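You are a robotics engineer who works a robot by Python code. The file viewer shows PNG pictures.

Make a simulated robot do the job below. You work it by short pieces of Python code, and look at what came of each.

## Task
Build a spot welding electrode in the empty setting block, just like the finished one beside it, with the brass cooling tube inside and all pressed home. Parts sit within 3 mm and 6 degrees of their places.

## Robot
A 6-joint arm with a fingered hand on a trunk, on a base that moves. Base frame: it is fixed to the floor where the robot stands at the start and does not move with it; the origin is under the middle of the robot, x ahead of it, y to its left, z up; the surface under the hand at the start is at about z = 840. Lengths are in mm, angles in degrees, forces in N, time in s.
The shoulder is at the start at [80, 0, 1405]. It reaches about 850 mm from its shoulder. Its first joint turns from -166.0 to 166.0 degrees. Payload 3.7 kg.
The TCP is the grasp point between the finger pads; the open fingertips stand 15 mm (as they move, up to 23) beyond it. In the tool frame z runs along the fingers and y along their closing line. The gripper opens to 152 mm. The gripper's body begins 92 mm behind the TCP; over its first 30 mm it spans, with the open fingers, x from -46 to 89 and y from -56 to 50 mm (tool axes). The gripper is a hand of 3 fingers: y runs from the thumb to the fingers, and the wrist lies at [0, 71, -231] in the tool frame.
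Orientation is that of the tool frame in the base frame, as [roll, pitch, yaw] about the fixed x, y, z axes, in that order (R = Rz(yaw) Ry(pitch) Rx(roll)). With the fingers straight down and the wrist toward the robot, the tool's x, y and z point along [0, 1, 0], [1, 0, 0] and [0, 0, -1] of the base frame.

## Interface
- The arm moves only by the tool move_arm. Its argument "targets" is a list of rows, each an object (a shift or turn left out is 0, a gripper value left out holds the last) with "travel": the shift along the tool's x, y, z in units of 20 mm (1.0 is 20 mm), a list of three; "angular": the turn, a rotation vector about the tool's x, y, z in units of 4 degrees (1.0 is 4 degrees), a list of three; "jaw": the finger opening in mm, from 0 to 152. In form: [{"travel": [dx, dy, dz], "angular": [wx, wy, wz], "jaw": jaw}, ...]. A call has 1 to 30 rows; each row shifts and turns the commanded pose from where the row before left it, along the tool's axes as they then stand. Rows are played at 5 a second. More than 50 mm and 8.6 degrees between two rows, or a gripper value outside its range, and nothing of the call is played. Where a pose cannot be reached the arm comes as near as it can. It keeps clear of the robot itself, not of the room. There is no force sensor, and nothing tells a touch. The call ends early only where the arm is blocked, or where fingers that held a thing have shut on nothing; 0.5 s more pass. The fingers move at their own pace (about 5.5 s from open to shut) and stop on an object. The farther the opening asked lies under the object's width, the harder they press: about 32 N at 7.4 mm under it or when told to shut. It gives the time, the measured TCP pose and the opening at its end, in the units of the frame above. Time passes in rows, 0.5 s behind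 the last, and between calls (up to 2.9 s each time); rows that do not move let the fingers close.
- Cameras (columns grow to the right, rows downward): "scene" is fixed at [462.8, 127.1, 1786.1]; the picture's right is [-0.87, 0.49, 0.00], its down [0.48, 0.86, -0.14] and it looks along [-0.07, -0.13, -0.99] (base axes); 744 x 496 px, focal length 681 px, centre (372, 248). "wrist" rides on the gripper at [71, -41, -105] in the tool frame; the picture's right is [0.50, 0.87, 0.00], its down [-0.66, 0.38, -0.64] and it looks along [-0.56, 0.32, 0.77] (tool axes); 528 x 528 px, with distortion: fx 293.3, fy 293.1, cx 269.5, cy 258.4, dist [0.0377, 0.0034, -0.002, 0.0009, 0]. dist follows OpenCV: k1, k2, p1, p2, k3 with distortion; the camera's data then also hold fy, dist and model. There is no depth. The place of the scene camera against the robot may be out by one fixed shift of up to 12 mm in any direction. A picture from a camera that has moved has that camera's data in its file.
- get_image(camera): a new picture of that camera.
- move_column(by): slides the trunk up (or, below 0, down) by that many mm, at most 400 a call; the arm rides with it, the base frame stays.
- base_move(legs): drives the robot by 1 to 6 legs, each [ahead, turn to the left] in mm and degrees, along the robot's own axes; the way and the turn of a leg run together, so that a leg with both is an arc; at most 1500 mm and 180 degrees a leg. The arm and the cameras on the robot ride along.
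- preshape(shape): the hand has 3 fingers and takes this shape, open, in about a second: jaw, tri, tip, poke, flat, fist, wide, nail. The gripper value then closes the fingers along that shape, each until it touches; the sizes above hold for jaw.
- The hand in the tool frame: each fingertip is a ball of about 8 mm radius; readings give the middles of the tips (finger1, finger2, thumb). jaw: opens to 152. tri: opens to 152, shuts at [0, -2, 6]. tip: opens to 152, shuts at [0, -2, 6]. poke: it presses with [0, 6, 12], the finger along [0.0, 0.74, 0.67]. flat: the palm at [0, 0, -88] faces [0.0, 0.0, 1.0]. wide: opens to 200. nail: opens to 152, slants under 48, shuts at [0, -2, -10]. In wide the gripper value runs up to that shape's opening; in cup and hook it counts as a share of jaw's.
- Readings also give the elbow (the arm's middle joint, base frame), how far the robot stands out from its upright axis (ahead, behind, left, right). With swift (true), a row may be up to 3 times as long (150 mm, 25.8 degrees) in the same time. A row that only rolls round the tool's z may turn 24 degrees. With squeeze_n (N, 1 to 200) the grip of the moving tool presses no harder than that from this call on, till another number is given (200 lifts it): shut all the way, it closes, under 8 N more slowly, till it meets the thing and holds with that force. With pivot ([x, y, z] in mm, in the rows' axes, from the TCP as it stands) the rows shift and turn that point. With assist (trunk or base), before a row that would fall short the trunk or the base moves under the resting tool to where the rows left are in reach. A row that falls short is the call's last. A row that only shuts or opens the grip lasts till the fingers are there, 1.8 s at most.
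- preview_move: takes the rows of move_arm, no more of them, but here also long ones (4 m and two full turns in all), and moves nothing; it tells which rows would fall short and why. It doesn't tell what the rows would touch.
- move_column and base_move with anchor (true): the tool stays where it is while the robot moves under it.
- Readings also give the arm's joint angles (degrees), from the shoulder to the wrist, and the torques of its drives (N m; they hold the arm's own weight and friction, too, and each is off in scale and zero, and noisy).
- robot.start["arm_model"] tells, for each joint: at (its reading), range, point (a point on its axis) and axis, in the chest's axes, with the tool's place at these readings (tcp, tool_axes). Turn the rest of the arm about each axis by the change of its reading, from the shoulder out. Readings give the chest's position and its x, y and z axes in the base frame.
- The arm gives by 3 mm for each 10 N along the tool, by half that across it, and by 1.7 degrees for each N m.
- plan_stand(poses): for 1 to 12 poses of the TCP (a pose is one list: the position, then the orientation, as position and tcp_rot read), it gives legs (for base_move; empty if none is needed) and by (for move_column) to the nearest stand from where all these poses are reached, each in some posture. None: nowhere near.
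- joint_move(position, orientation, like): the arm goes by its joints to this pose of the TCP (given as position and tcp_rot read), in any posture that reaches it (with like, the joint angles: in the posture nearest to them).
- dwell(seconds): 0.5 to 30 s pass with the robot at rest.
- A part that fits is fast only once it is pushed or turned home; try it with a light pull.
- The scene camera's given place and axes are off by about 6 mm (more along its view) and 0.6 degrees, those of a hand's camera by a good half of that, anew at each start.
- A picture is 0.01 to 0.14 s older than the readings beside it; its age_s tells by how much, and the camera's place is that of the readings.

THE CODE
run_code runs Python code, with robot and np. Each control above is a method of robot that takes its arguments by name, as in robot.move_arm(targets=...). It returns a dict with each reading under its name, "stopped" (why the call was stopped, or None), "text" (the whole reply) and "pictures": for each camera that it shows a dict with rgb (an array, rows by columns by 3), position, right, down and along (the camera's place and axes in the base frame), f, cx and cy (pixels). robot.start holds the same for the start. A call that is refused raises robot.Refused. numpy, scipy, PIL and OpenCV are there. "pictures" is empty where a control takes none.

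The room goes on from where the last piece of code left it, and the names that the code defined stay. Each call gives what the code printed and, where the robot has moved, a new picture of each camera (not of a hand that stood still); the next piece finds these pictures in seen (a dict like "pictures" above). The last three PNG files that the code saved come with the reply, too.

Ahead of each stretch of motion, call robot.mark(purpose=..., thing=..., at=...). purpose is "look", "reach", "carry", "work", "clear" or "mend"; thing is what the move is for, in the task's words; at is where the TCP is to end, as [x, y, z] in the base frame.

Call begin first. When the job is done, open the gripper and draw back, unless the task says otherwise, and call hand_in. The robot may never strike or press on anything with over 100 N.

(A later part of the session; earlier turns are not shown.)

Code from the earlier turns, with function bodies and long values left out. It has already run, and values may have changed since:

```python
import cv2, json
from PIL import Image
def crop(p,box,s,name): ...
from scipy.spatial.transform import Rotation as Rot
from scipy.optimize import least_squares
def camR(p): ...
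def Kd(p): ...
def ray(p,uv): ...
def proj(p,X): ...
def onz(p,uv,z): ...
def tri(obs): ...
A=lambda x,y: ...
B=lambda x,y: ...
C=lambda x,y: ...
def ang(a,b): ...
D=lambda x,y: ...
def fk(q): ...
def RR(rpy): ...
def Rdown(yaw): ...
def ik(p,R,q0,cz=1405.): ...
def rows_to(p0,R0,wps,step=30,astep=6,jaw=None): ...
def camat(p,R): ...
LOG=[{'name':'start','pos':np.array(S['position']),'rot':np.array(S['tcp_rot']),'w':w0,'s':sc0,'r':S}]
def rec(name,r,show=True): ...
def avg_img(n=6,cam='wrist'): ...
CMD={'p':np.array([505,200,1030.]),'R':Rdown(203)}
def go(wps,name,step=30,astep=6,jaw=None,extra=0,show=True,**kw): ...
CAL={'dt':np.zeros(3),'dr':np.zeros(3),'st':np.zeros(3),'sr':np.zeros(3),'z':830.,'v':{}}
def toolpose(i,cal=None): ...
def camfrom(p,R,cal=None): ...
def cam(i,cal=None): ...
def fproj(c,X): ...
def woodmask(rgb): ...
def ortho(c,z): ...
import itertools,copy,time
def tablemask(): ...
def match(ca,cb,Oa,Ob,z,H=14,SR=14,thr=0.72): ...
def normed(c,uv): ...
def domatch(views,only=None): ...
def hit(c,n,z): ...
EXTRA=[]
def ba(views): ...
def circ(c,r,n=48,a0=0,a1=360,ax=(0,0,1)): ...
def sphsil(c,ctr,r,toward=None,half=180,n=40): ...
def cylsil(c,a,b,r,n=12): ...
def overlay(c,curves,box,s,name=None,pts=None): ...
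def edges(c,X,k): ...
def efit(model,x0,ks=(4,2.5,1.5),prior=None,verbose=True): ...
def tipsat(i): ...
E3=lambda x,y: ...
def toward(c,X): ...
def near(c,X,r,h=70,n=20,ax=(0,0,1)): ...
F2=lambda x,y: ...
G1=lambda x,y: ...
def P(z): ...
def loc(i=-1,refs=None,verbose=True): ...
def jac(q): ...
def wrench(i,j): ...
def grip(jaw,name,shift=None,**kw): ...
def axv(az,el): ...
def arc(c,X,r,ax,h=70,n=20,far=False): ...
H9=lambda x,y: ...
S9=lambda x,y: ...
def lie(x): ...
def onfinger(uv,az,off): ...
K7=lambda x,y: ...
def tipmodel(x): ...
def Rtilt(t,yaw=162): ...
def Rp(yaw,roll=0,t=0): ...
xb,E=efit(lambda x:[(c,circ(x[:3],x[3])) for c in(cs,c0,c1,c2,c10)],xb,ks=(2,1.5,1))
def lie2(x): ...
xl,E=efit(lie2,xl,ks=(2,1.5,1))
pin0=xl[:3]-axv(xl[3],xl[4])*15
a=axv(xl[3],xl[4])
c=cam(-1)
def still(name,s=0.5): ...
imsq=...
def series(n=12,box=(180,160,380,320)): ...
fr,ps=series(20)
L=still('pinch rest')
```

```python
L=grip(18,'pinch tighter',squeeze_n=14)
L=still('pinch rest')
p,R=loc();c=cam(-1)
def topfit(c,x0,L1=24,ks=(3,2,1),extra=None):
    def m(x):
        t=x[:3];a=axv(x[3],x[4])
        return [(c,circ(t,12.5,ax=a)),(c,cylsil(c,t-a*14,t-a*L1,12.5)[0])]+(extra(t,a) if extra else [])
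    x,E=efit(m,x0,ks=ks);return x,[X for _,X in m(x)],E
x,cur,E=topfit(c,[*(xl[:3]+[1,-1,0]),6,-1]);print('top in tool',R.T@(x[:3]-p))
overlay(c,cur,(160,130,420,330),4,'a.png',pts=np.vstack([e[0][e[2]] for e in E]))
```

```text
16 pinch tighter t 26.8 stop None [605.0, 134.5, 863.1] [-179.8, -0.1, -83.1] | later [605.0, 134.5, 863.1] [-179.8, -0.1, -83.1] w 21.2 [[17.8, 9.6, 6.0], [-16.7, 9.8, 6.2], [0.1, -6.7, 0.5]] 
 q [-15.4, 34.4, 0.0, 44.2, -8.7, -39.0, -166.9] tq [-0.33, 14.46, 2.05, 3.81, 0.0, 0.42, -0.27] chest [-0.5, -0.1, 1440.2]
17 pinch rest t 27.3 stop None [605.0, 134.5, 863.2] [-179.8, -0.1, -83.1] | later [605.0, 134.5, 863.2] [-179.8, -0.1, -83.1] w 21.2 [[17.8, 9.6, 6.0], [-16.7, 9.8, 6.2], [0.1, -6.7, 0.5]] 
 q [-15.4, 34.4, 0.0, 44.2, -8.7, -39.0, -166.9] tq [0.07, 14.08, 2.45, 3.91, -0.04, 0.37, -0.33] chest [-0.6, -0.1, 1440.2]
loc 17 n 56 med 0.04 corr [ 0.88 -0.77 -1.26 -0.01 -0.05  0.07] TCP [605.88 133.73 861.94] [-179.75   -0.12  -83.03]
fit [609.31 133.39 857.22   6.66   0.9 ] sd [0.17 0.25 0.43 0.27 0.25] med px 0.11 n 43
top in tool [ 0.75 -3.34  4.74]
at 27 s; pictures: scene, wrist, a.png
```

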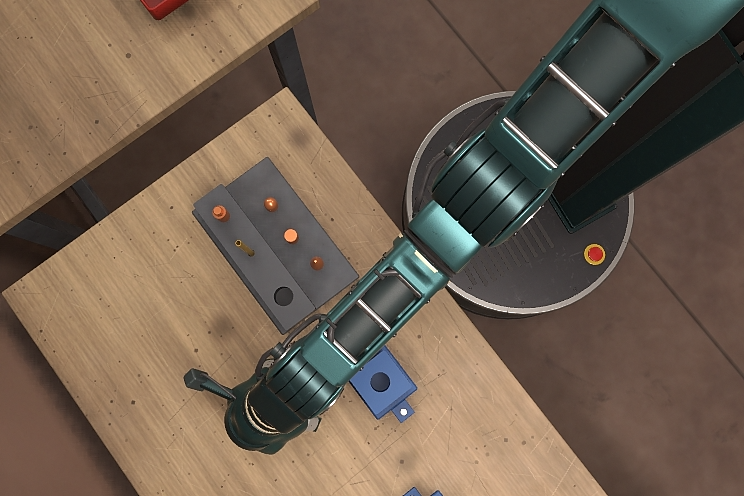

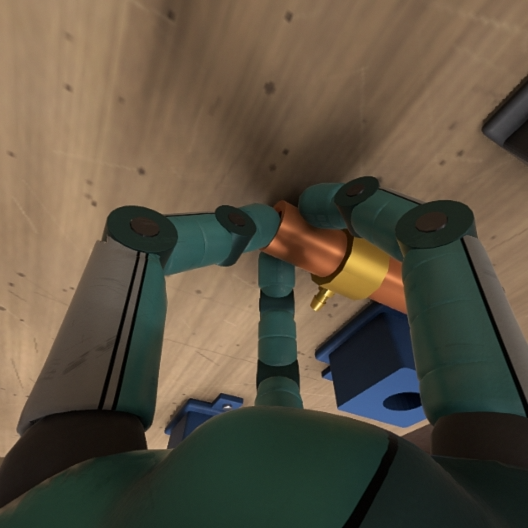

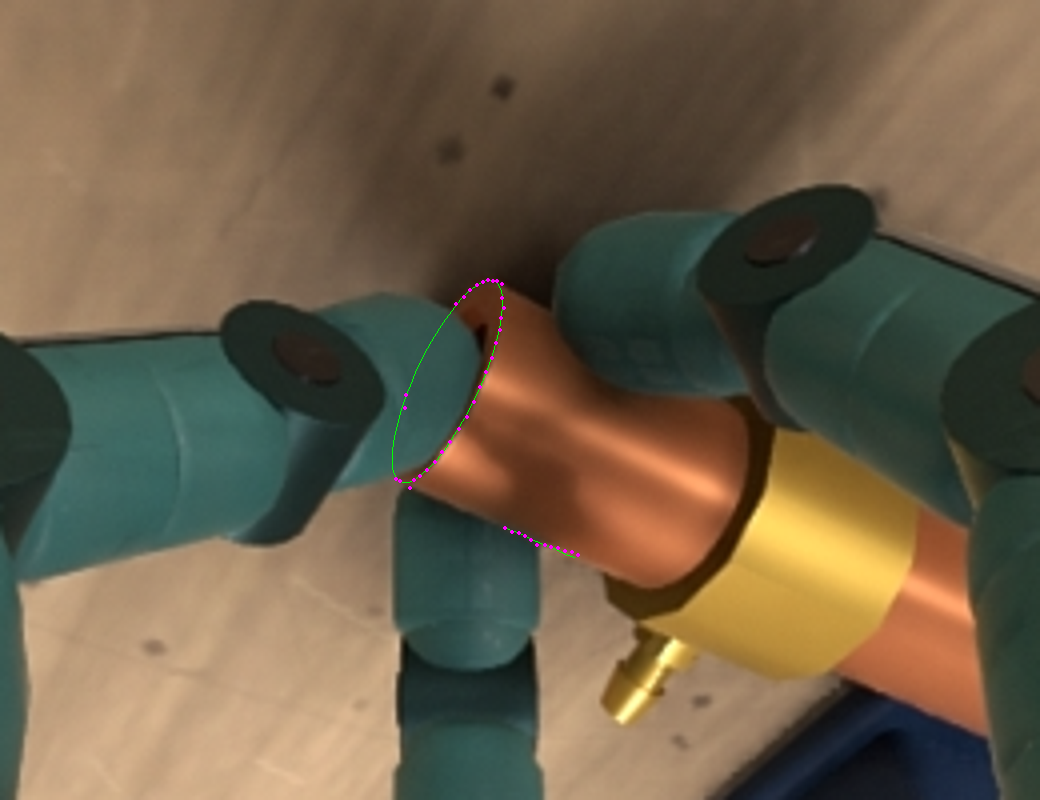

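```python
robot.mark(purpose='mend',thing='electrode holder',at=[605,134,878])
L=go([(CMD['p']+[0,0,15],Rdown(275))],'test lift',step=5)
p,R=loc();c=cam(-1)
crop(c,(160,130,420,370),4,'a.png')
```

```text
18 test lift t 28.4 stop None [605.5, 134.4, 877.9] [-179.7, 0.0, -84.7] | later [605.5, 134.4, 877.9] [-179.7, 0.0, -84.7] w 22.0 [[17.1, 9.9, 6.5], [-16.7, 9.8, 6.2], [0.2, -5.9, -1.0]] 
 q [-15.8, 33.1, 0.0, 50.1, -9.9, -43.8, -164.8] tq [0.43, 14.63, 1.82, 4.62, 0.0, 0.3, -0.38] chest [-0.0, -0.0, 1440.2]
 cmd [604.91 133.92 877.5 ] err [0.59 0.48 0.4 ]
loc 18 n 85 med 0.04 corr [ 0.26 -0.13 -1.44 -0.13 -0.01 -0.05] TCP [605.76 134.27 876.46] [-179.7    -0.13  -84.75]
at 28 s; pictures: scene, wrist, a.png
```

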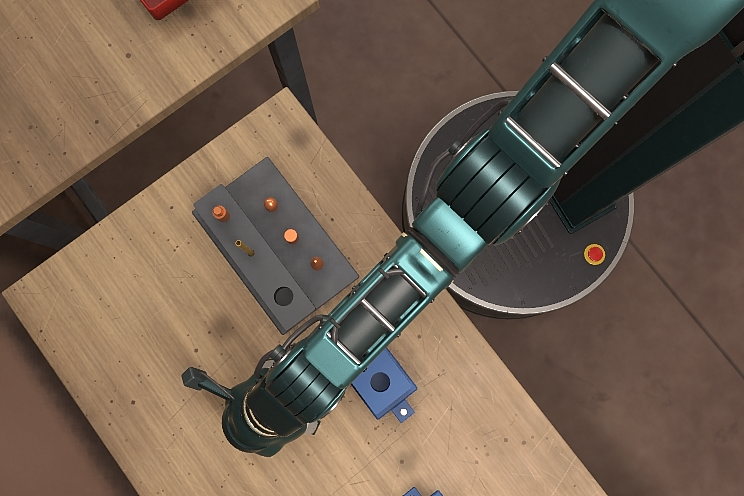

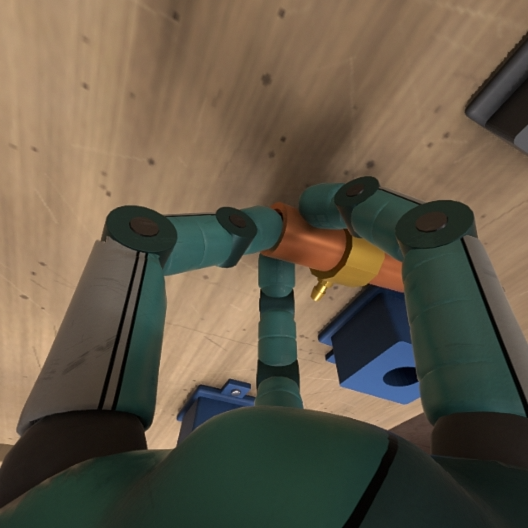

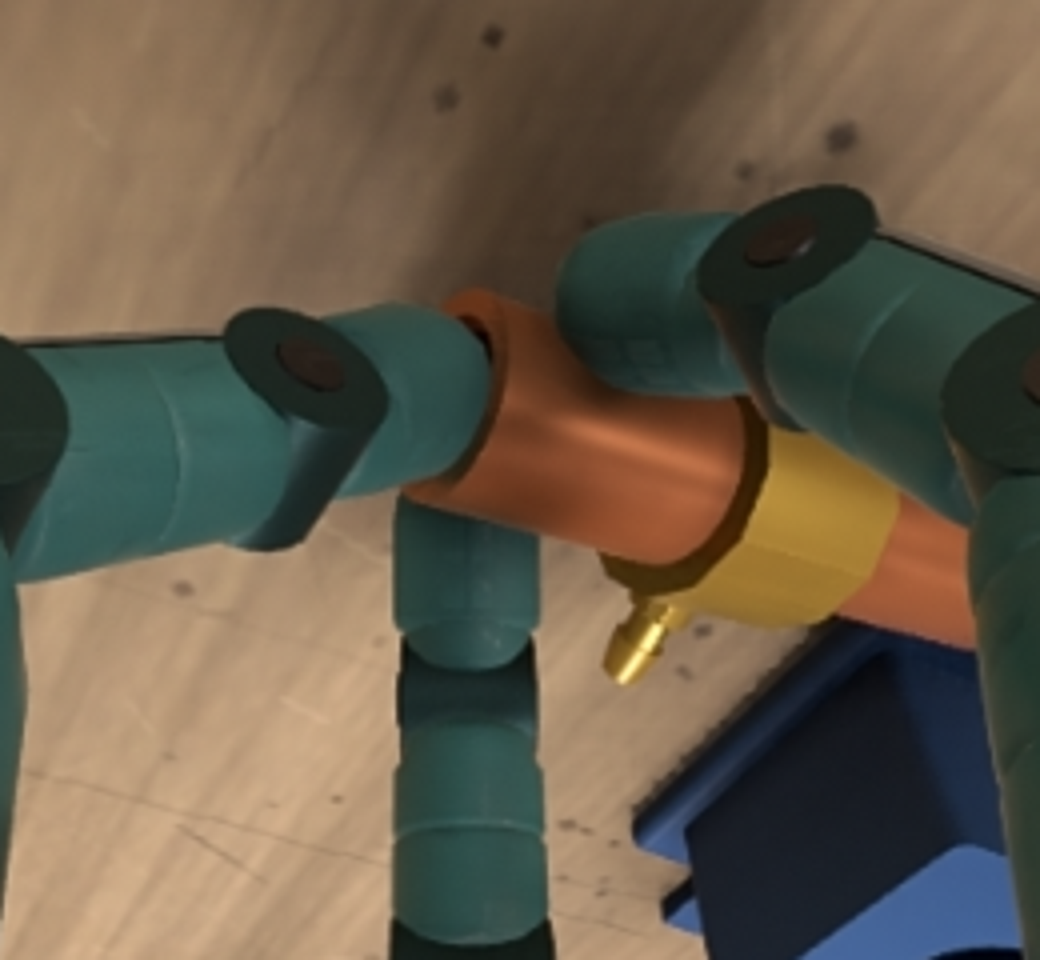

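```python
def metalmask(rgb,kind='cu'):
    h=cv2.cvtColor(rgb,cv2.COLOR_RGB2HSV)
    if kind=='cu':return (h[...,0]<=14)&(h[...,1]>125)&(h[...,2]>40)
    if kind=='br':return (h[...,0]>14)&(h[...,0]<30)&(h[...,1]>135)&(h[...,2]>35)
    return (h[...,0]<30)&(h[...,1]>130)&(h[...,2]>35)
def mfit(c,model,x0,ks=(5,3,2,1.2),prior=None,verbose=True):
    """model(x)->list of (curve,kind); only edges with that metal on one side count"""
    x=np.array(x0,float);M={k:cv2.dilate(metalmask(c['rgb'],k).astype(np.uint8),np.ones((3,3),np.uint8)) for k in('cu','br','any')}
    for k in ks:
        E=[]
        for X,kind in model(x):
            e,n,ok=edges(c,X,k);ij=np.clip(e.astype(int),0,min(c['rgb'].shape[:2])-1);E.append((e,n,ok&(M[kind][ij[:,1],ij[:,0]]>0)))
        def f(x):
            r=np.concatenate([(((fproj(c,X)-e)*n).sum(1))[ok]/0.3 for (X,_),(e,n,ok) in zip(model(x),E)]);r=np.sign(r)*np.sqrt(np.log1p(r*r/k**2))*k
            return np.r_[r,prior(x)] if prior else r
        s=least_squares(f,x);x=s.x
    sd=np.sqrt(np.diag(np.linalg.pinv(s.jac.T@s.jac)))
    if verbose:print('fit',x,'sd',sd,'med px',(np.median(np.abs(s.fun))*0.3).round(2),'n',len(s.fun))
    return x,np.vstack([e[ok] for e,n,ok in E])
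def hmodel(c,t,a,foot=True):
    P=lambda s:t-a*s
    m=[(circ(t,12.5,ax=a),'cu'),(arc(c,P(34),12.5,a,80),'any'),(arc(c,P(34),16.7,a,100),'br'),(arc(c,P(56),16.7,a,70),'br')]
    m+=[(X,'cu') for X in cylsil(c,P(2),P(26),12.5)+cylsil(c,P(66),P(96),12.5)]
    if foot:m+=[(arc(c,P(98),12.5,a,70),'cu')]
    return m
def hfit(x0,name='a.png',box=(160,110,420,370),s=4,**kw):
    c=cam(-1);p,R=toolpose(len(LOG)-1);mod=lambda x:hmodel(c,x[:3],axv(x[3],x[4]))
    x,pts=mfit(c,mod,x0,**kw);a=axv(x[3],x[4]);tt=R.T@(x[:3]-p);at=R.T@a;d=np.array([0,10.8,6.5])-tt
    print('top in tool',tt,'axis in tool',at,'beta',np.degrees(np.arccos(-at[2])).round(1),'pinch d',(-d@at).round(1),'off',d-at*(d@at),'foot',x[:3]-a*100,'lowest z',(x[2]-a[2]*99-12*np.sqrt(1-a[2]**2)).round(1))
    overlay(c,[X for X,_ in mod(x)],box,s,name,pts);return x
xq=hfit([608.5,134,874,5,13])
```

```text
fit [608.75 134.32 873.63   5.09  13.25] sd [0.13 0.12 0.23 0.11 0.14] med px 0.16 n 91
top in tool [ 0.22 -2.96  2.85] axis in tool [ 0.   -0.97 -0.22] beta 77.1 pinch d 14.2 off [-0.18 -0.11  0.46] foot [511.79 125.67 850.71] lowest z 839.3
at 28 s; pictures: a.png
```

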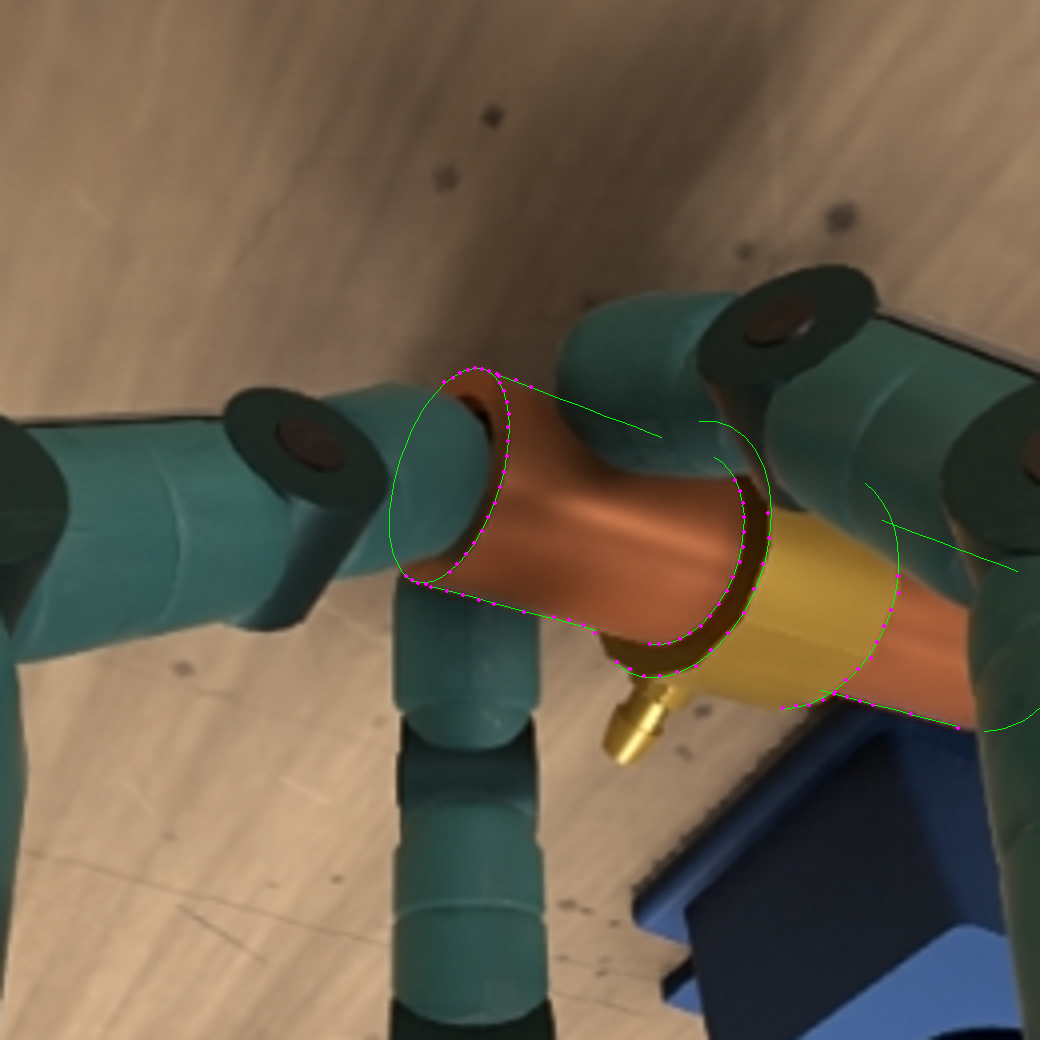

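```python
robot.mark(purpose='mend',thing='electrode holder',at=[605,120,908])
L=go([([605,120,908],Rdown(274))],'raise 2',step=6)
p,R=loc();c=cam(-1)
pin=p+R@[0,10.8,6.5]
for el,n in((22,'a.png'),(34,'b.png')):xq=hfit([*(pin+axv(4,el)*14),4,el],n)
```

```text
19 raise 2 t 30.4 stop None [606.2, 120.5, 908.8] [-179.9, -0.2, -85.9] | later [606.2, 120.5, 908.8] [-179.9, -0.2, -85.9] w 21.3 [[18.1, 9.3, 5.7], [-16.7, 9.8, 6.2], [-0.6, -7.3, 0.0]] 
 q [-14.3, 31.0, 0.0, 60.9, -8.4, -52.6, -167.2] tq [-0.44, 15.2, 1.91, 4.69, -0.04, 0.35, -0.32] chest [0.3, 0.1, 1440.2]
 cmd [605. 120. 908.] err [1.2 0.5 0.8]
loc 19 n 115 med 0.04 corr [-0.63 -0.04 -0.8  -0.03  0.04  0.06] TCP [605.57 120.46 908.  ] [-179.94   -0.23  -85.84]
fit [605.56 120.6  906.32  10.97  25.84] sd [0.16 0.15 0.3  0.27 0.22] med px 0.25 n 45
top in tool [-0.15 -0.01  1.68] axis in tool [-0.1  -0.89 -0.44] beta 64.2 pinch d 11.8 off [-1.09  0.28 -0.31] foot [517.21 103.47 862.74] lowest z 852.4
fit [606.24 121.49 906.     8.15  32.86] sd [0.21 0.19 0.38 0.2  0.17] med px 0.2 n 64
top in tool [-0.99 -0.74  2.  ] axis in tool [-0.06 -0.84 -0.54] beta 57.2 pinch d 12.2 off [ 0.31  1.33 -2.1 ] foot [523.08 109.58 851.75] lowest z 842.2
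at 30 s; pictures: scene, wrist, a.png, b.png
```

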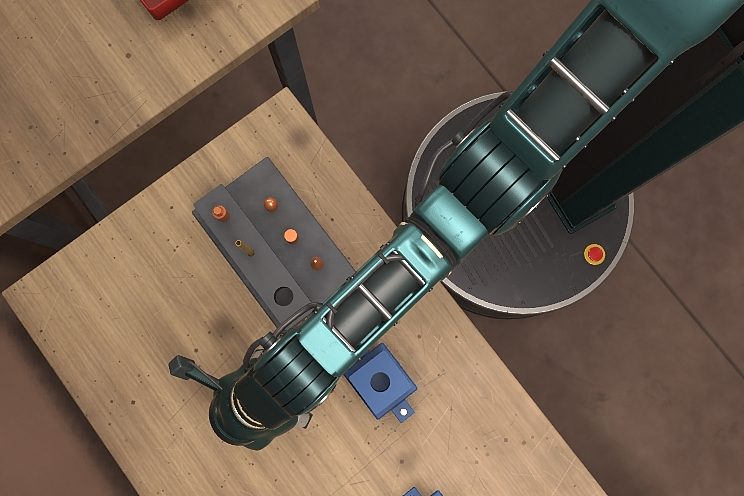

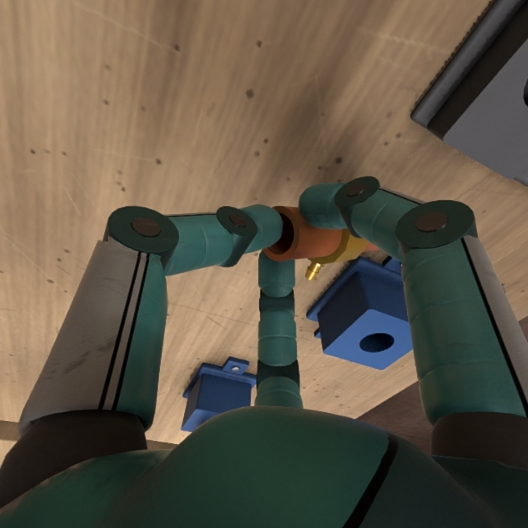

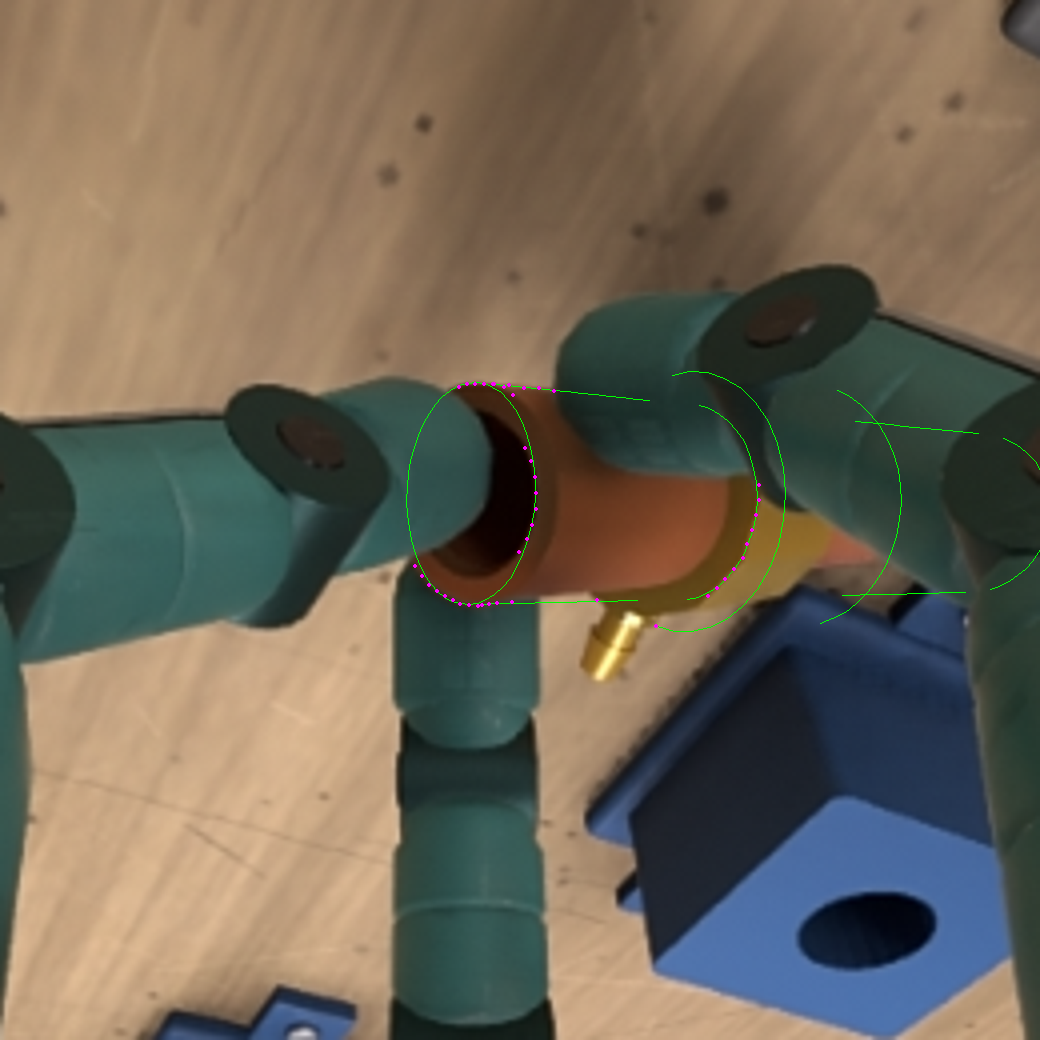

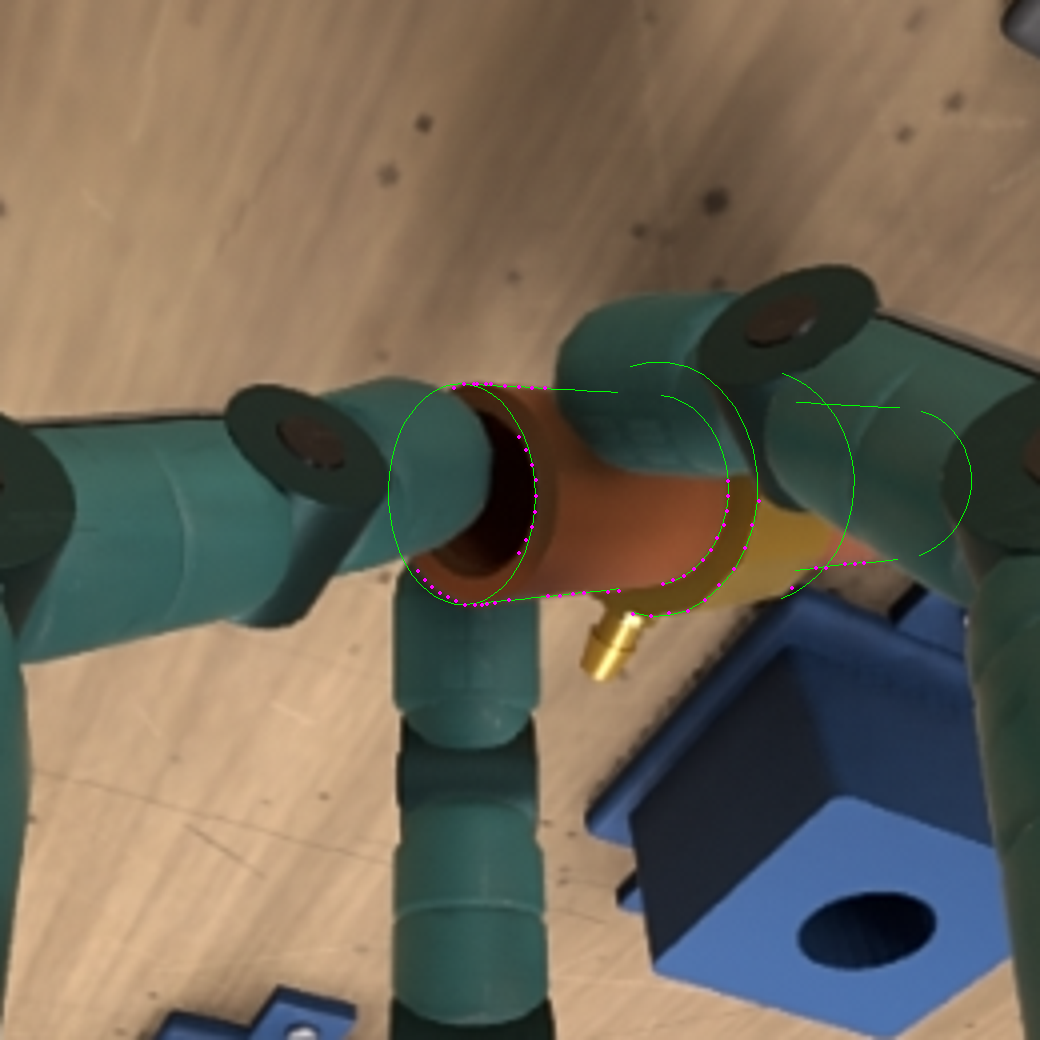

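```python
def hmodel(c,t,a,foot=True):
    P=lambda s:t-a*s
    m=[(circ(t,12.5,ax=a),'cu'),(arc(c,t,9.4,a,60),'cu'),(arc(c,P(34),12.5,a,80),'any'),(arc(c,P(34),16.7,a,100),'br'),(arc(c,P(56),16.7,a,70),'br')]
    m+=[(X,'cu') for X in cylsil(c,P(2),P(26),12.5)+cylsil(c,P(66),P(96),12.5)]
    if foot:m+=[(arc(c,P(98),12.5,a,70),'cu')]
    return m
xq=hfit([*(pin+axv(4,35)*12),4,35],ks=(2.5,2,1.5,1))
```

```text
fit [604.98 120.31 906.38   3.74  35.9 ] sd [0.13 0.13 0.24 0.15 0.1 ] med px 0.1 n 90
top in tool [0.1  0.6  1.62] axis in tool [ 0.01 -0.81 -0.59] beta 54.2 pinch d 11.1 off [-0.    1.18 -1.64] foot [524.14 115.03 847.74] lowest z 838.6
at 30 s; pictures: a.png
```

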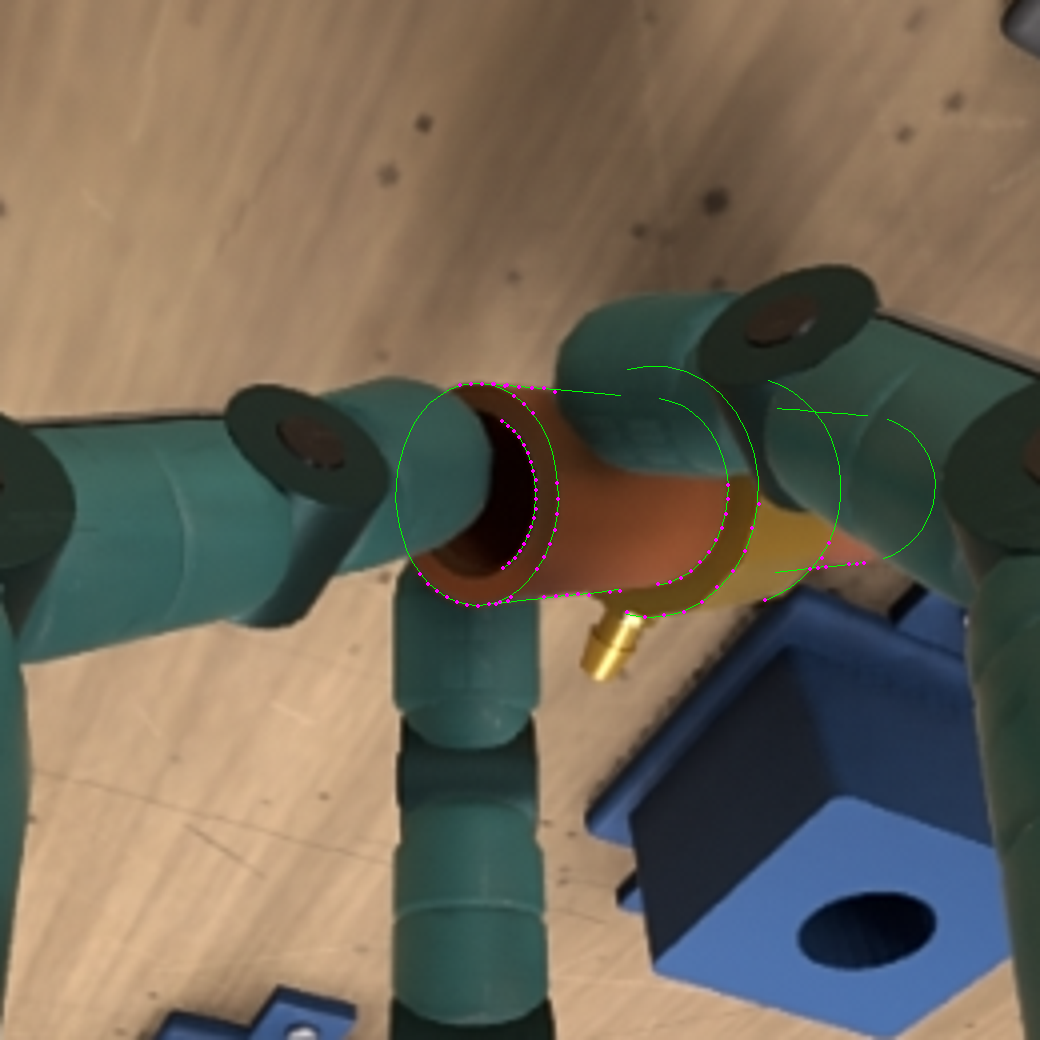

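```python
p,R=toolpose(19);a=axv(xq[3],xq[4]);u=axv(xq[3],0)
edge=xq[:3]-a*99.5+11.7*(u*a[2]-np.array([0,0,1])*np.sqrt(1-a[2]**2));eT=R.T@(edge-p);print(edge,eT)
def upr(s,shift=np.array([15,-12,0.])):
    dy=-21*min(1,s*1.6);Q=Rot.from_euler('z',dy,degrees=True).as_matrix()@Rot.from_rotvec(-axv(xq[3]+90,0)*np.radians((90-xq[4])*s)).as_matrix()
    Rn=Q@R;return edge+shift*s-Rn@eT,Rn
q=np.array(LOG[19]['r']['joint angles'])
for s in np.linspace(0,1,11):
    P_,R_=upr(s);q,e=ik(P_,R_,q,1440);print(round(s,1),P_,q.round(0),round(e,1),(fk(q)[2][3]+[0,0,1440]).round(0),(fk(q)[2][5]+[0,0,1440]).round(0))
dP=CMD['p']-p;dR=CMD['R']@R.T
wps=[(upr(s)[0]+dP,dR@upr(s)[1]) for s in np.linspace(0,1,21)[1:]]
print(robot.preview_move(targets=rows_to(CMD['p'],CMD['R'],wps)[0])['text'])
for h in(55,8):
    q,e=ik(P_+[475-535,174-106,h],R_,q,1440);print(q.round(0),round(e,1),(fk(q)[2][3]+[0,0,1440]).round(0),(fk(q)[2][5]+[0,0,1440]).round(0))
```

```text
[531.39 115.51 838.56] [-0.72 74.4  69.37]
0.0 [605.57 120.46 908.  ] [ -14.   31.    0.   60.   -8.  -52. -167.] 0.0 [ 280.   51. 1166.] [ 535.  116. 1139.]
0.1 [600.35 114.85 914.7 ] [ -15.   26.    0.   70.  -13.  -52. -162.] 0.0 [ 253.   46. 1148.] [ 508.  115. 1137.]
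0.2 [594.3  110.09 920.72] [ -16.   21.    0.   77.  -19.  -50. -155.] 0.0 [ 228.   43. 1134.] [ 482.  116. 1134.]
0.3 [587.55 106.27 926.01] [ -18.   17.    0.   82.  -27.  -48. -148.] 0.0 [ 205.   40. 1123.] [ 456.  121. 1128.]
0.4 [580.28 103.48 930.52] [ -20.   13.    0.   85.  -37.  -47. -138.] 0.0 [ 184.   38. 1115.] [ 432.  129. 1119.]
0.5 [572.65 101.78 934.21] [ -23.   10.    0.   87.  -49.  -46. -126.] 0.0 [ 166.   37. 1110.] [ 409.  140. 1107.]
0.6 [564.84 101.21 937.05] [ -26.    8.    0.   87.  -61.  -48. -114.] 0.0 [ 153.   36. 1107.] [ 389.  154. 1093.]
0.7 [557.25 102.44 939.01] [ -29.    6.    0.   86.  -72.  -48. -104.] 0.0 [ 140.   33. 1104.] [ 369.  161. 1077.]
0.8 [549.64 104.08 940.08] [-32.   4.   0.  85. -83. -49. -94.] 0.0 [ 128.   30. 1102.] [ 350.  167. 1059.]
0.9 [541.97 105.73 940.24] [-34.   2.   0.  82. -93. -51. -84.] 0.0 [ 120.   27. 1100.] [ 332.  171. 1039.]
1.0 [534.33 107.37 939.49] [ -37.    1.    0.   78. -103.  -56.  -75.] 0.0 [ 115.   26. 1100.] [ 316.  176. 1017.]
every row is in reach
fingertips at the last pose, as now bent (base frame): [[527.0, 90.0, 928.0], [537.0, 123.0, 928.0], [537.0, 105.0, 945.0]]
[-54.   1.   0.  91. -94. -71. -91.] 0.0 [ 102.   31. 1099.] [ 256.  244. 1072.]
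[-54.   2.   0.  79. -97. -72. -80.] 0.0 [ 108.   39. 1100.] [ 256.  244. 1025.]
at 30 s; pictures: scene, wrist
```

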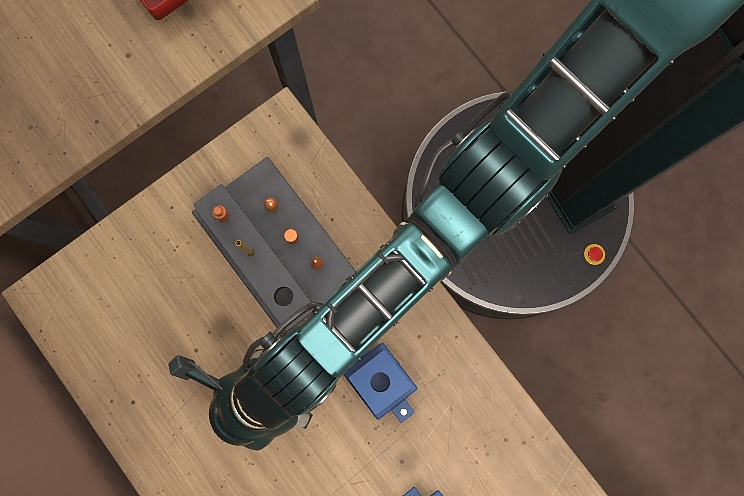

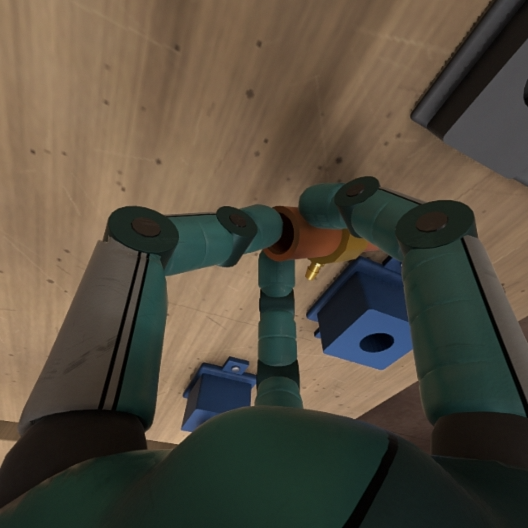

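```python
tT=R.T@(xq[:3]-p);aT=R.T@a
robot.mark(purpose='mend',thing='electrode holder',at=[534,107,939.5])
L=go(wps,'upright')
p,R=loc()
def axt(x):v=np.array([np.tan(np.radians(x[3])),np.tan(np.radians(x[4])),1]);return v/np.linalg.norm(v)
def tilts(a):return list(np.degrees(np.arctan2(a[:2],a[2])))
def hfit2(name='a.png',box=(160,110,460,370),s=4,**kw):
    global tT,aT
    c=cam(-1);p,R=toolpose(len(LOG)-1);mod=lambda x:hmodel(c,x[:3],axt(x))
    x,pts=mfit(c,mod,[*(p+R@tT),*tilts(R@aT)],**kw);a=axt(x);tt=R.T@(x[:3]-p);at=R.T@a;d=np.array([0,10.8,6.5])-tt
    print('top in tool',tt,'axis in tool',at,'beta',np.degrees(np.arccos(-at[2])).round(1),'pinch d',(-d@at).round(1),'off',d-at*(d@at),'foot',x[:3]-a*100)
    overlay(c,[X for X,_ in mod(x)],box,s,name,pts);tT,aT=tt,at;return x
xq=hfit2(ks=(2.5,2,1.5,1))
```

```text
20 upright t 34.8 stop None [533.3, 107.8, 940.2] [-125.9, -0.5, -107.3] | later [533.3, 107.8, 940.2] [-125.9, -0.5, -107.3] w 21.8 [[18.1, 9.3, 5.7], [-16.7, 9.8, 6.2], [-0.6, -7.3, 0.0]] 
 q [-36.8, 1.2, 0.0, 78.5, -102.2, -55.8, -75.0] tq [-0.23, 5.88, 2.29, 3.3, -0.73, -0.82, -0.44] chest [-0.4, 0.1, 1440.2]
 cmd [533.77 106.91 939.49] err [-0.47  0.89  0.71]
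loc 20 n 117 med 0.06 corr [-0.81 -0.39 -0.2   0.02 -0.04 -0.06] TCP [532.49 107.41 940.  ] [-125.87   -0.47 -107.36]
fit [533.12 106.91 939.22   1.79  -0.85] sd [0.16 0.09 0.23 0.11 0.09] med px 0.15 n 100
top in tool [0.28 0.2  1.06] axis in tool [ 0.01 -0.83 -0.56] beta 56.1 pinch d 11.8 off [-0.13  0.78 -1.16] foot [530.   108.39 839.28]
at 35 s; pictures: scene, wrist, a.png
```

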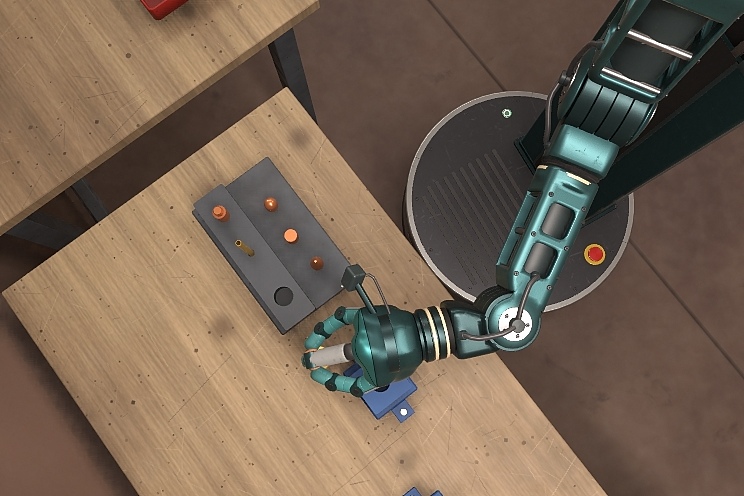

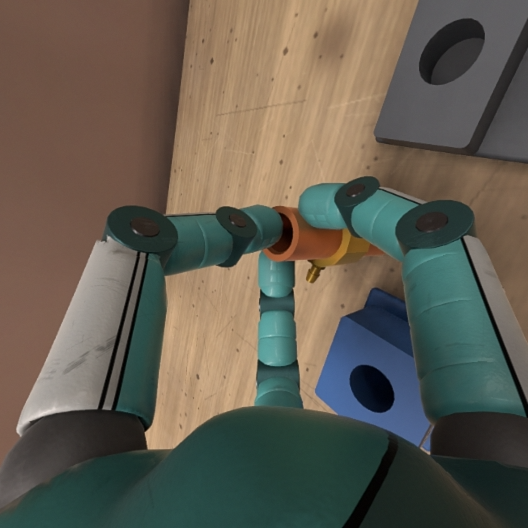

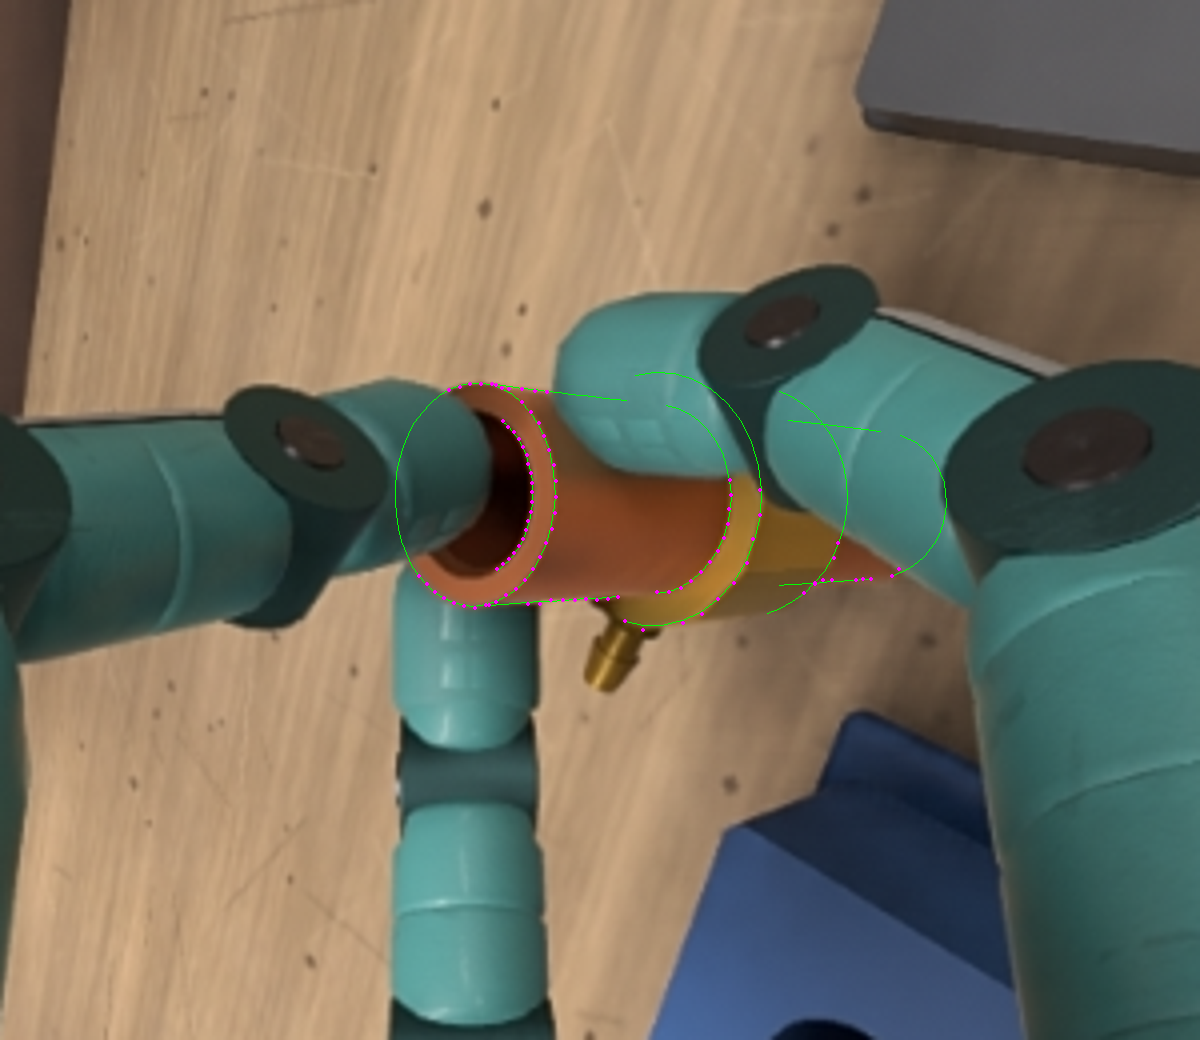

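```python
CALbak=copy.deepcopy(CAL)
EXTRA[:]=[];VA=['s',0,1,2,3,5,7,9,10,19,20];domatch(VA,only=[19,20]);ba(VA)
cs=cam('s');c0,c1,c2,c3,c10,c20=[cam(i) for i in(0,1,2,3,10,20)]
xb,E=efit(lambda x:[(c,circ(x[:3],x[3])) for c in(cs,c0,c1,c2,c10,c20,cam(19))],xb,ks=(3,1.5,1))
xq=hfit2(ks=(3,2,1.5,1))
def barbaz(c,uv,t,a):
    o,v=ray(c,uv);C_=t-a*45;X=o+v*((C_-o)@a)/(v@a);return ang(C_,X),np.linalg.norm(X-C_)
print('barb',barbaz(c20,(160+603/4,110+678/4),xq[:3],axt(xq)))
def align(a):
    v=np.cross(a,[0,0,1.]);s=np.linalg.norm(v);return Rot.from_rotvec(v/max(s,1e-9)*np.arcsin(s)).as_matrix()
p,R=toolpose(20);Q=align(axt(xq))
robot.mark(purpose='carry',thing='electrode holder',at=[475,175,950])
L=go([(CMD['p']+[0,0,3],CMD['R']),(CMD['p']+[0,0,8],Q@CMD['R'])],'lift 8',step=3)
p,R=loc();xq=hfit2(ks=(2.5,2,1.5,1))
```

```text
n 1658 med 0.05 {'dt': array([-5.41,  0.25, -2.33]), 'dr': array([ 0.25,  0.34, -0.26]), 'st': array([-2.6 ,  7.73,  4.64]), 'sr': array([-0.2 ,  0.24, -0.42]), 'z': np.float64(839.4898632775175)} 
sd [0.27 0.26 0.54 0.03 0.05 0.05 1.81 1.93 1.18 0.12 0.1  0.07 0.5 ]
  0 [ 0.15 -0.09 -0.19  0.02  0.02  0.  ]
  1 [ 0.32  0.17 -0.24  0.04  0.02 -0.01]
  2 [-0.33 -0.07  0.42  0.02  0.09  0.02]
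  3 [ 0.52 -0.31  0.68 -0.04 -0.04  0.1 ]
  5 [-0.4   0.6  -0.04  0.03  0.06 -0.04]
  7 [ 0.11 -0.57  0.12  0.03 -0.12 -0.  ]
  9 [ 0.26 -0.43 -0.96  0.04  0.03 -0.03]
  10 [ 0.11  1.06  0.65  0.08 -0.06 -0.05]
  19 [-0.42  0.05 -0.63 -0.03  0.04  0.06]
  20 [-0.3  -0.42  0.19  0.02 -0.04 -0.06]
fit [475.68 174.4  885.54  12.73] sd [0.02 0.03 0.03 0.02] med px 0.1 n 336
fit [533.29 107.08 939.59   1.78  -0.86] sd [0.15 0.09 0.23 0.11 0.09] med px 0.13 n 99
top in tool [0.19 0.43 0.76] axis in tool [ 0.01 -0.83 -0.56] beta 56.1 pinch d 11.8 off [-0.04  0.57 -0.85] foot [530.18 108.57 839.65]
barb (np.float64(87.75155539708133), np.float64(30.56467548704299))
21 lift 8 t 35.7 stop None [532.4, 106.8, 948.7] [-124.0, -0.8, -107.4] | later [532.4, 106.8, 948.7] [-124.0, -0.8, -107.4] w 21.1 [[18.1, 9.3, 5.7], [-16.7, 9.8, 6.2], [-0.4, -6.2, 0.7]] 
 q [-37.2, 0.9, 0.0, 78.9, -104.2, -56.6, -74.5] tq [-0.62, 8.48, 1.98, 5.35, -1.62, -1.06, -0.27] chest [0.2, 0.1, 1440.2]
 cmd [533.77 106.91 947.49] err [-1.37 -0.11  1.21]
loc 21 n 114 med 0.05 corr [ 0.49  0.44 -0.44 -0.03  0.01  0.01] TCP [532.89 107.24 948.26] [-124.     -0.83 -107.39]
fit [533.46 106.87 947.34   2.25   0.13] sd [0.18 0.1  0.26 0.12 0.09] med px 0.14 n 96
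top in tool [0.18 0.4  1.06] axis in tool [ 0.   -0.85 -0.53] beta 58.1 pinch d 11.7 off [-0.17  0.46 -0.74] foot [529.53 106.65 847.42]
at 36 s; pictures: scene, wrist, a.png
```

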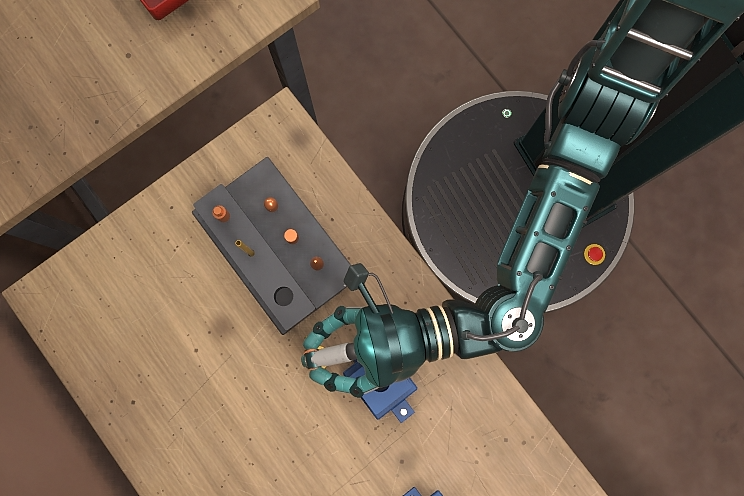

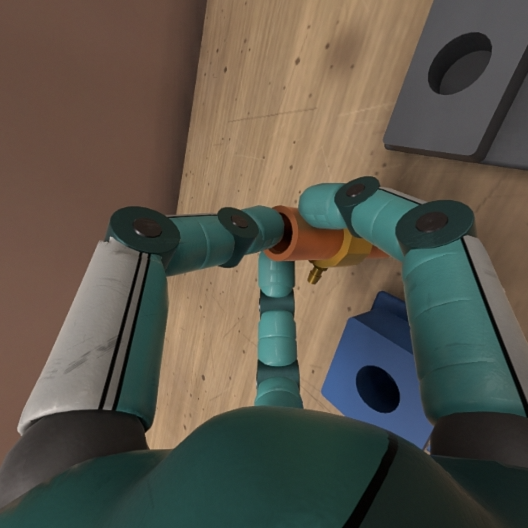

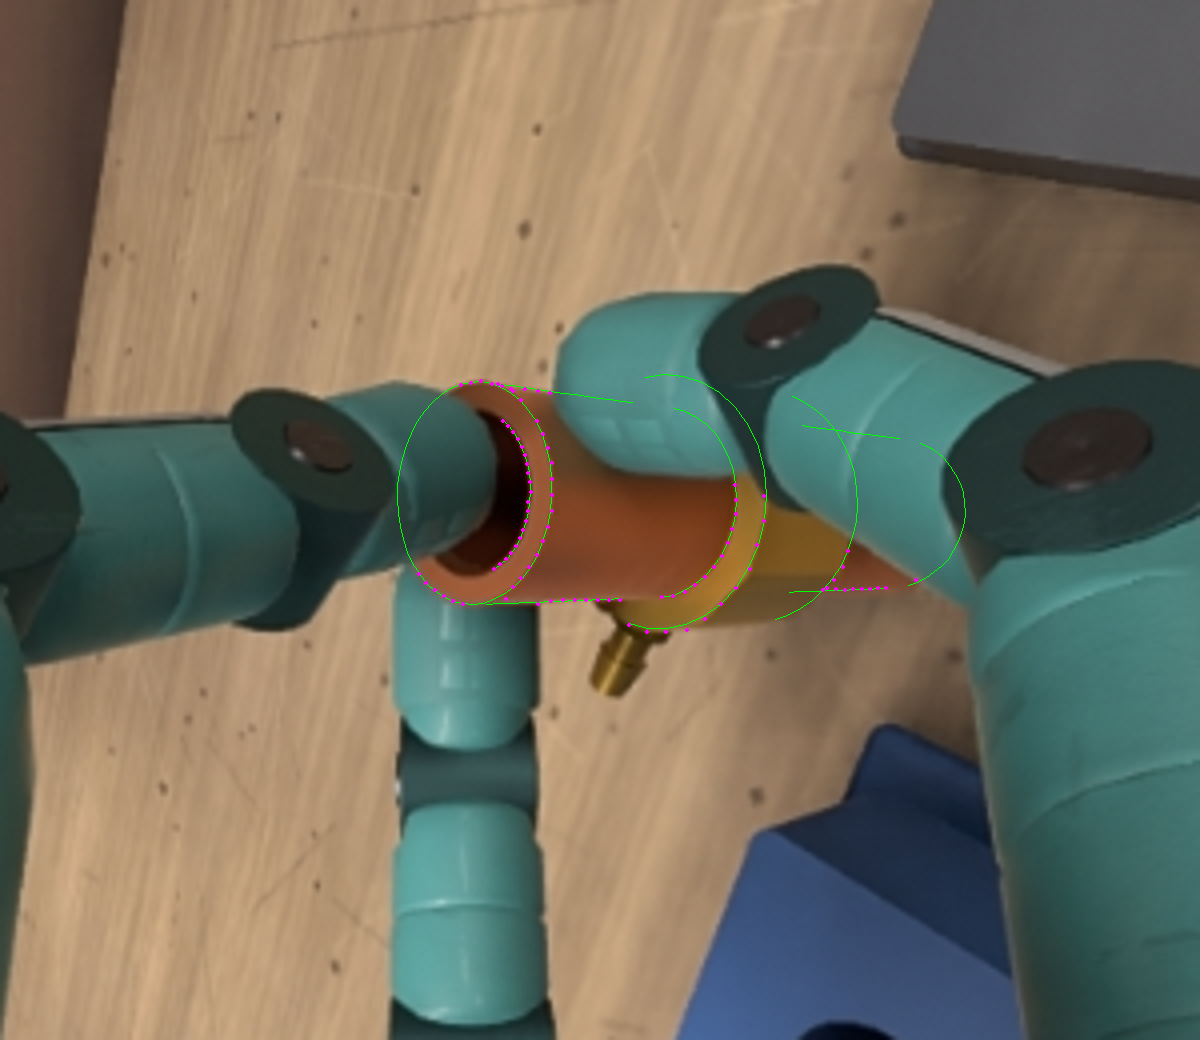

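```python
def target(pt_tool,where,Q=np.eye(3)):
    """commanded pose that puts tool-fixed point at 'where', after world turn Q"""
    p,R=toolpose(len(LOG)-1);Rn=Q@R
    return np.array(where)-Rn@pt_tool+(CMD['p']-p),Q@CMD['R']
Rz=lambda d:Rot.from_euler('z',d,degrees=True).as_matrix()
print('barb',barbaz(cam(-1),(160+613/4,110+683/4),xq[:3],axt(xq)))
fT=tT-aT*100
wps=[target(fT,[528,109,885]),target(fT,[520,119,898],Rz(2)),target(fT,[480,169,898],Rz(10)),target(fT,[xb[0],xb[1],xb[2]+4],Rz(10.5))+(None,5)]
t=robot.preview_move(targets=rows_to(CMD['p'],CMD['R'],wps+[target(fT,[xb[0],xb[1],xb[2]-45],Rz(10.5))],step=9)[0])['text'];print(t)
if t.startswith('every'):
    robot.mark(purpose='carry',thing='electrode holder',at=[479,174,950])
    L=go(wps,'over bore',step=9)
    p,R=loc();xq=hfit2(ks=(3,2,1.5,1));print('foot-bore',xq[:3]-axt(xq)*100-xb[:3])
```

```text
barb (np.float64(88.45317063835822), np.float64(30.379835187194992))
every row is in reach
fingertips at the last pose, as now bent (base frame): [[476.0, 157.0, 929.0], [480.0, 192.0, 928.0], [482.0, 175.0, 945.0]]
22 over bore t 40.0 stop None [479.4, 175.4, 988.7] [-123.7, -0.7, -96.8] | later [479.4, 175.4, 988.7] [-123.7, -0.7, -96.8] w 21.1 [[18.1, 9.3, 5.7], [-16.7, 9.8, 6.2], [-0.4, -6.2, 0.7]] 
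 q [-50.2, -5.3, 0.0, 94.5, -98.0, -57.2, -85.7] tq [0.34, 6.26, 2.25, 5.6, -1.57, -0.48, -0.31] chest [0.1, 0.2, 1440.2]
 cmd [479.75 175.27 989.61] err [-0.35  0.13 -0.91]
loc 22 n 167 med 0.05 corr [ 0.27  0.09  0.23 -0.06  0.05 -0.01] TCP [479.67 175.49 988.93] [-123.74   -0.77  -96.81]
fit [480.51 175.32 987.82   2.64   0.05] sd [0.17 0.13 0.26 0.13 0.14] med px 0.12 n 87
top in tool [0.06 0.45 1.33] axis in tool [ 0.01 -0.86 -0.52] beta 58.9 pinch d 11.5 off [ 0.02  0.48 -0.79] foot [475.9  175.23 887.92]
foot-bore [0.22 0.83 2.38]
at 40 s; pictures: scene, wrist, a.png
```

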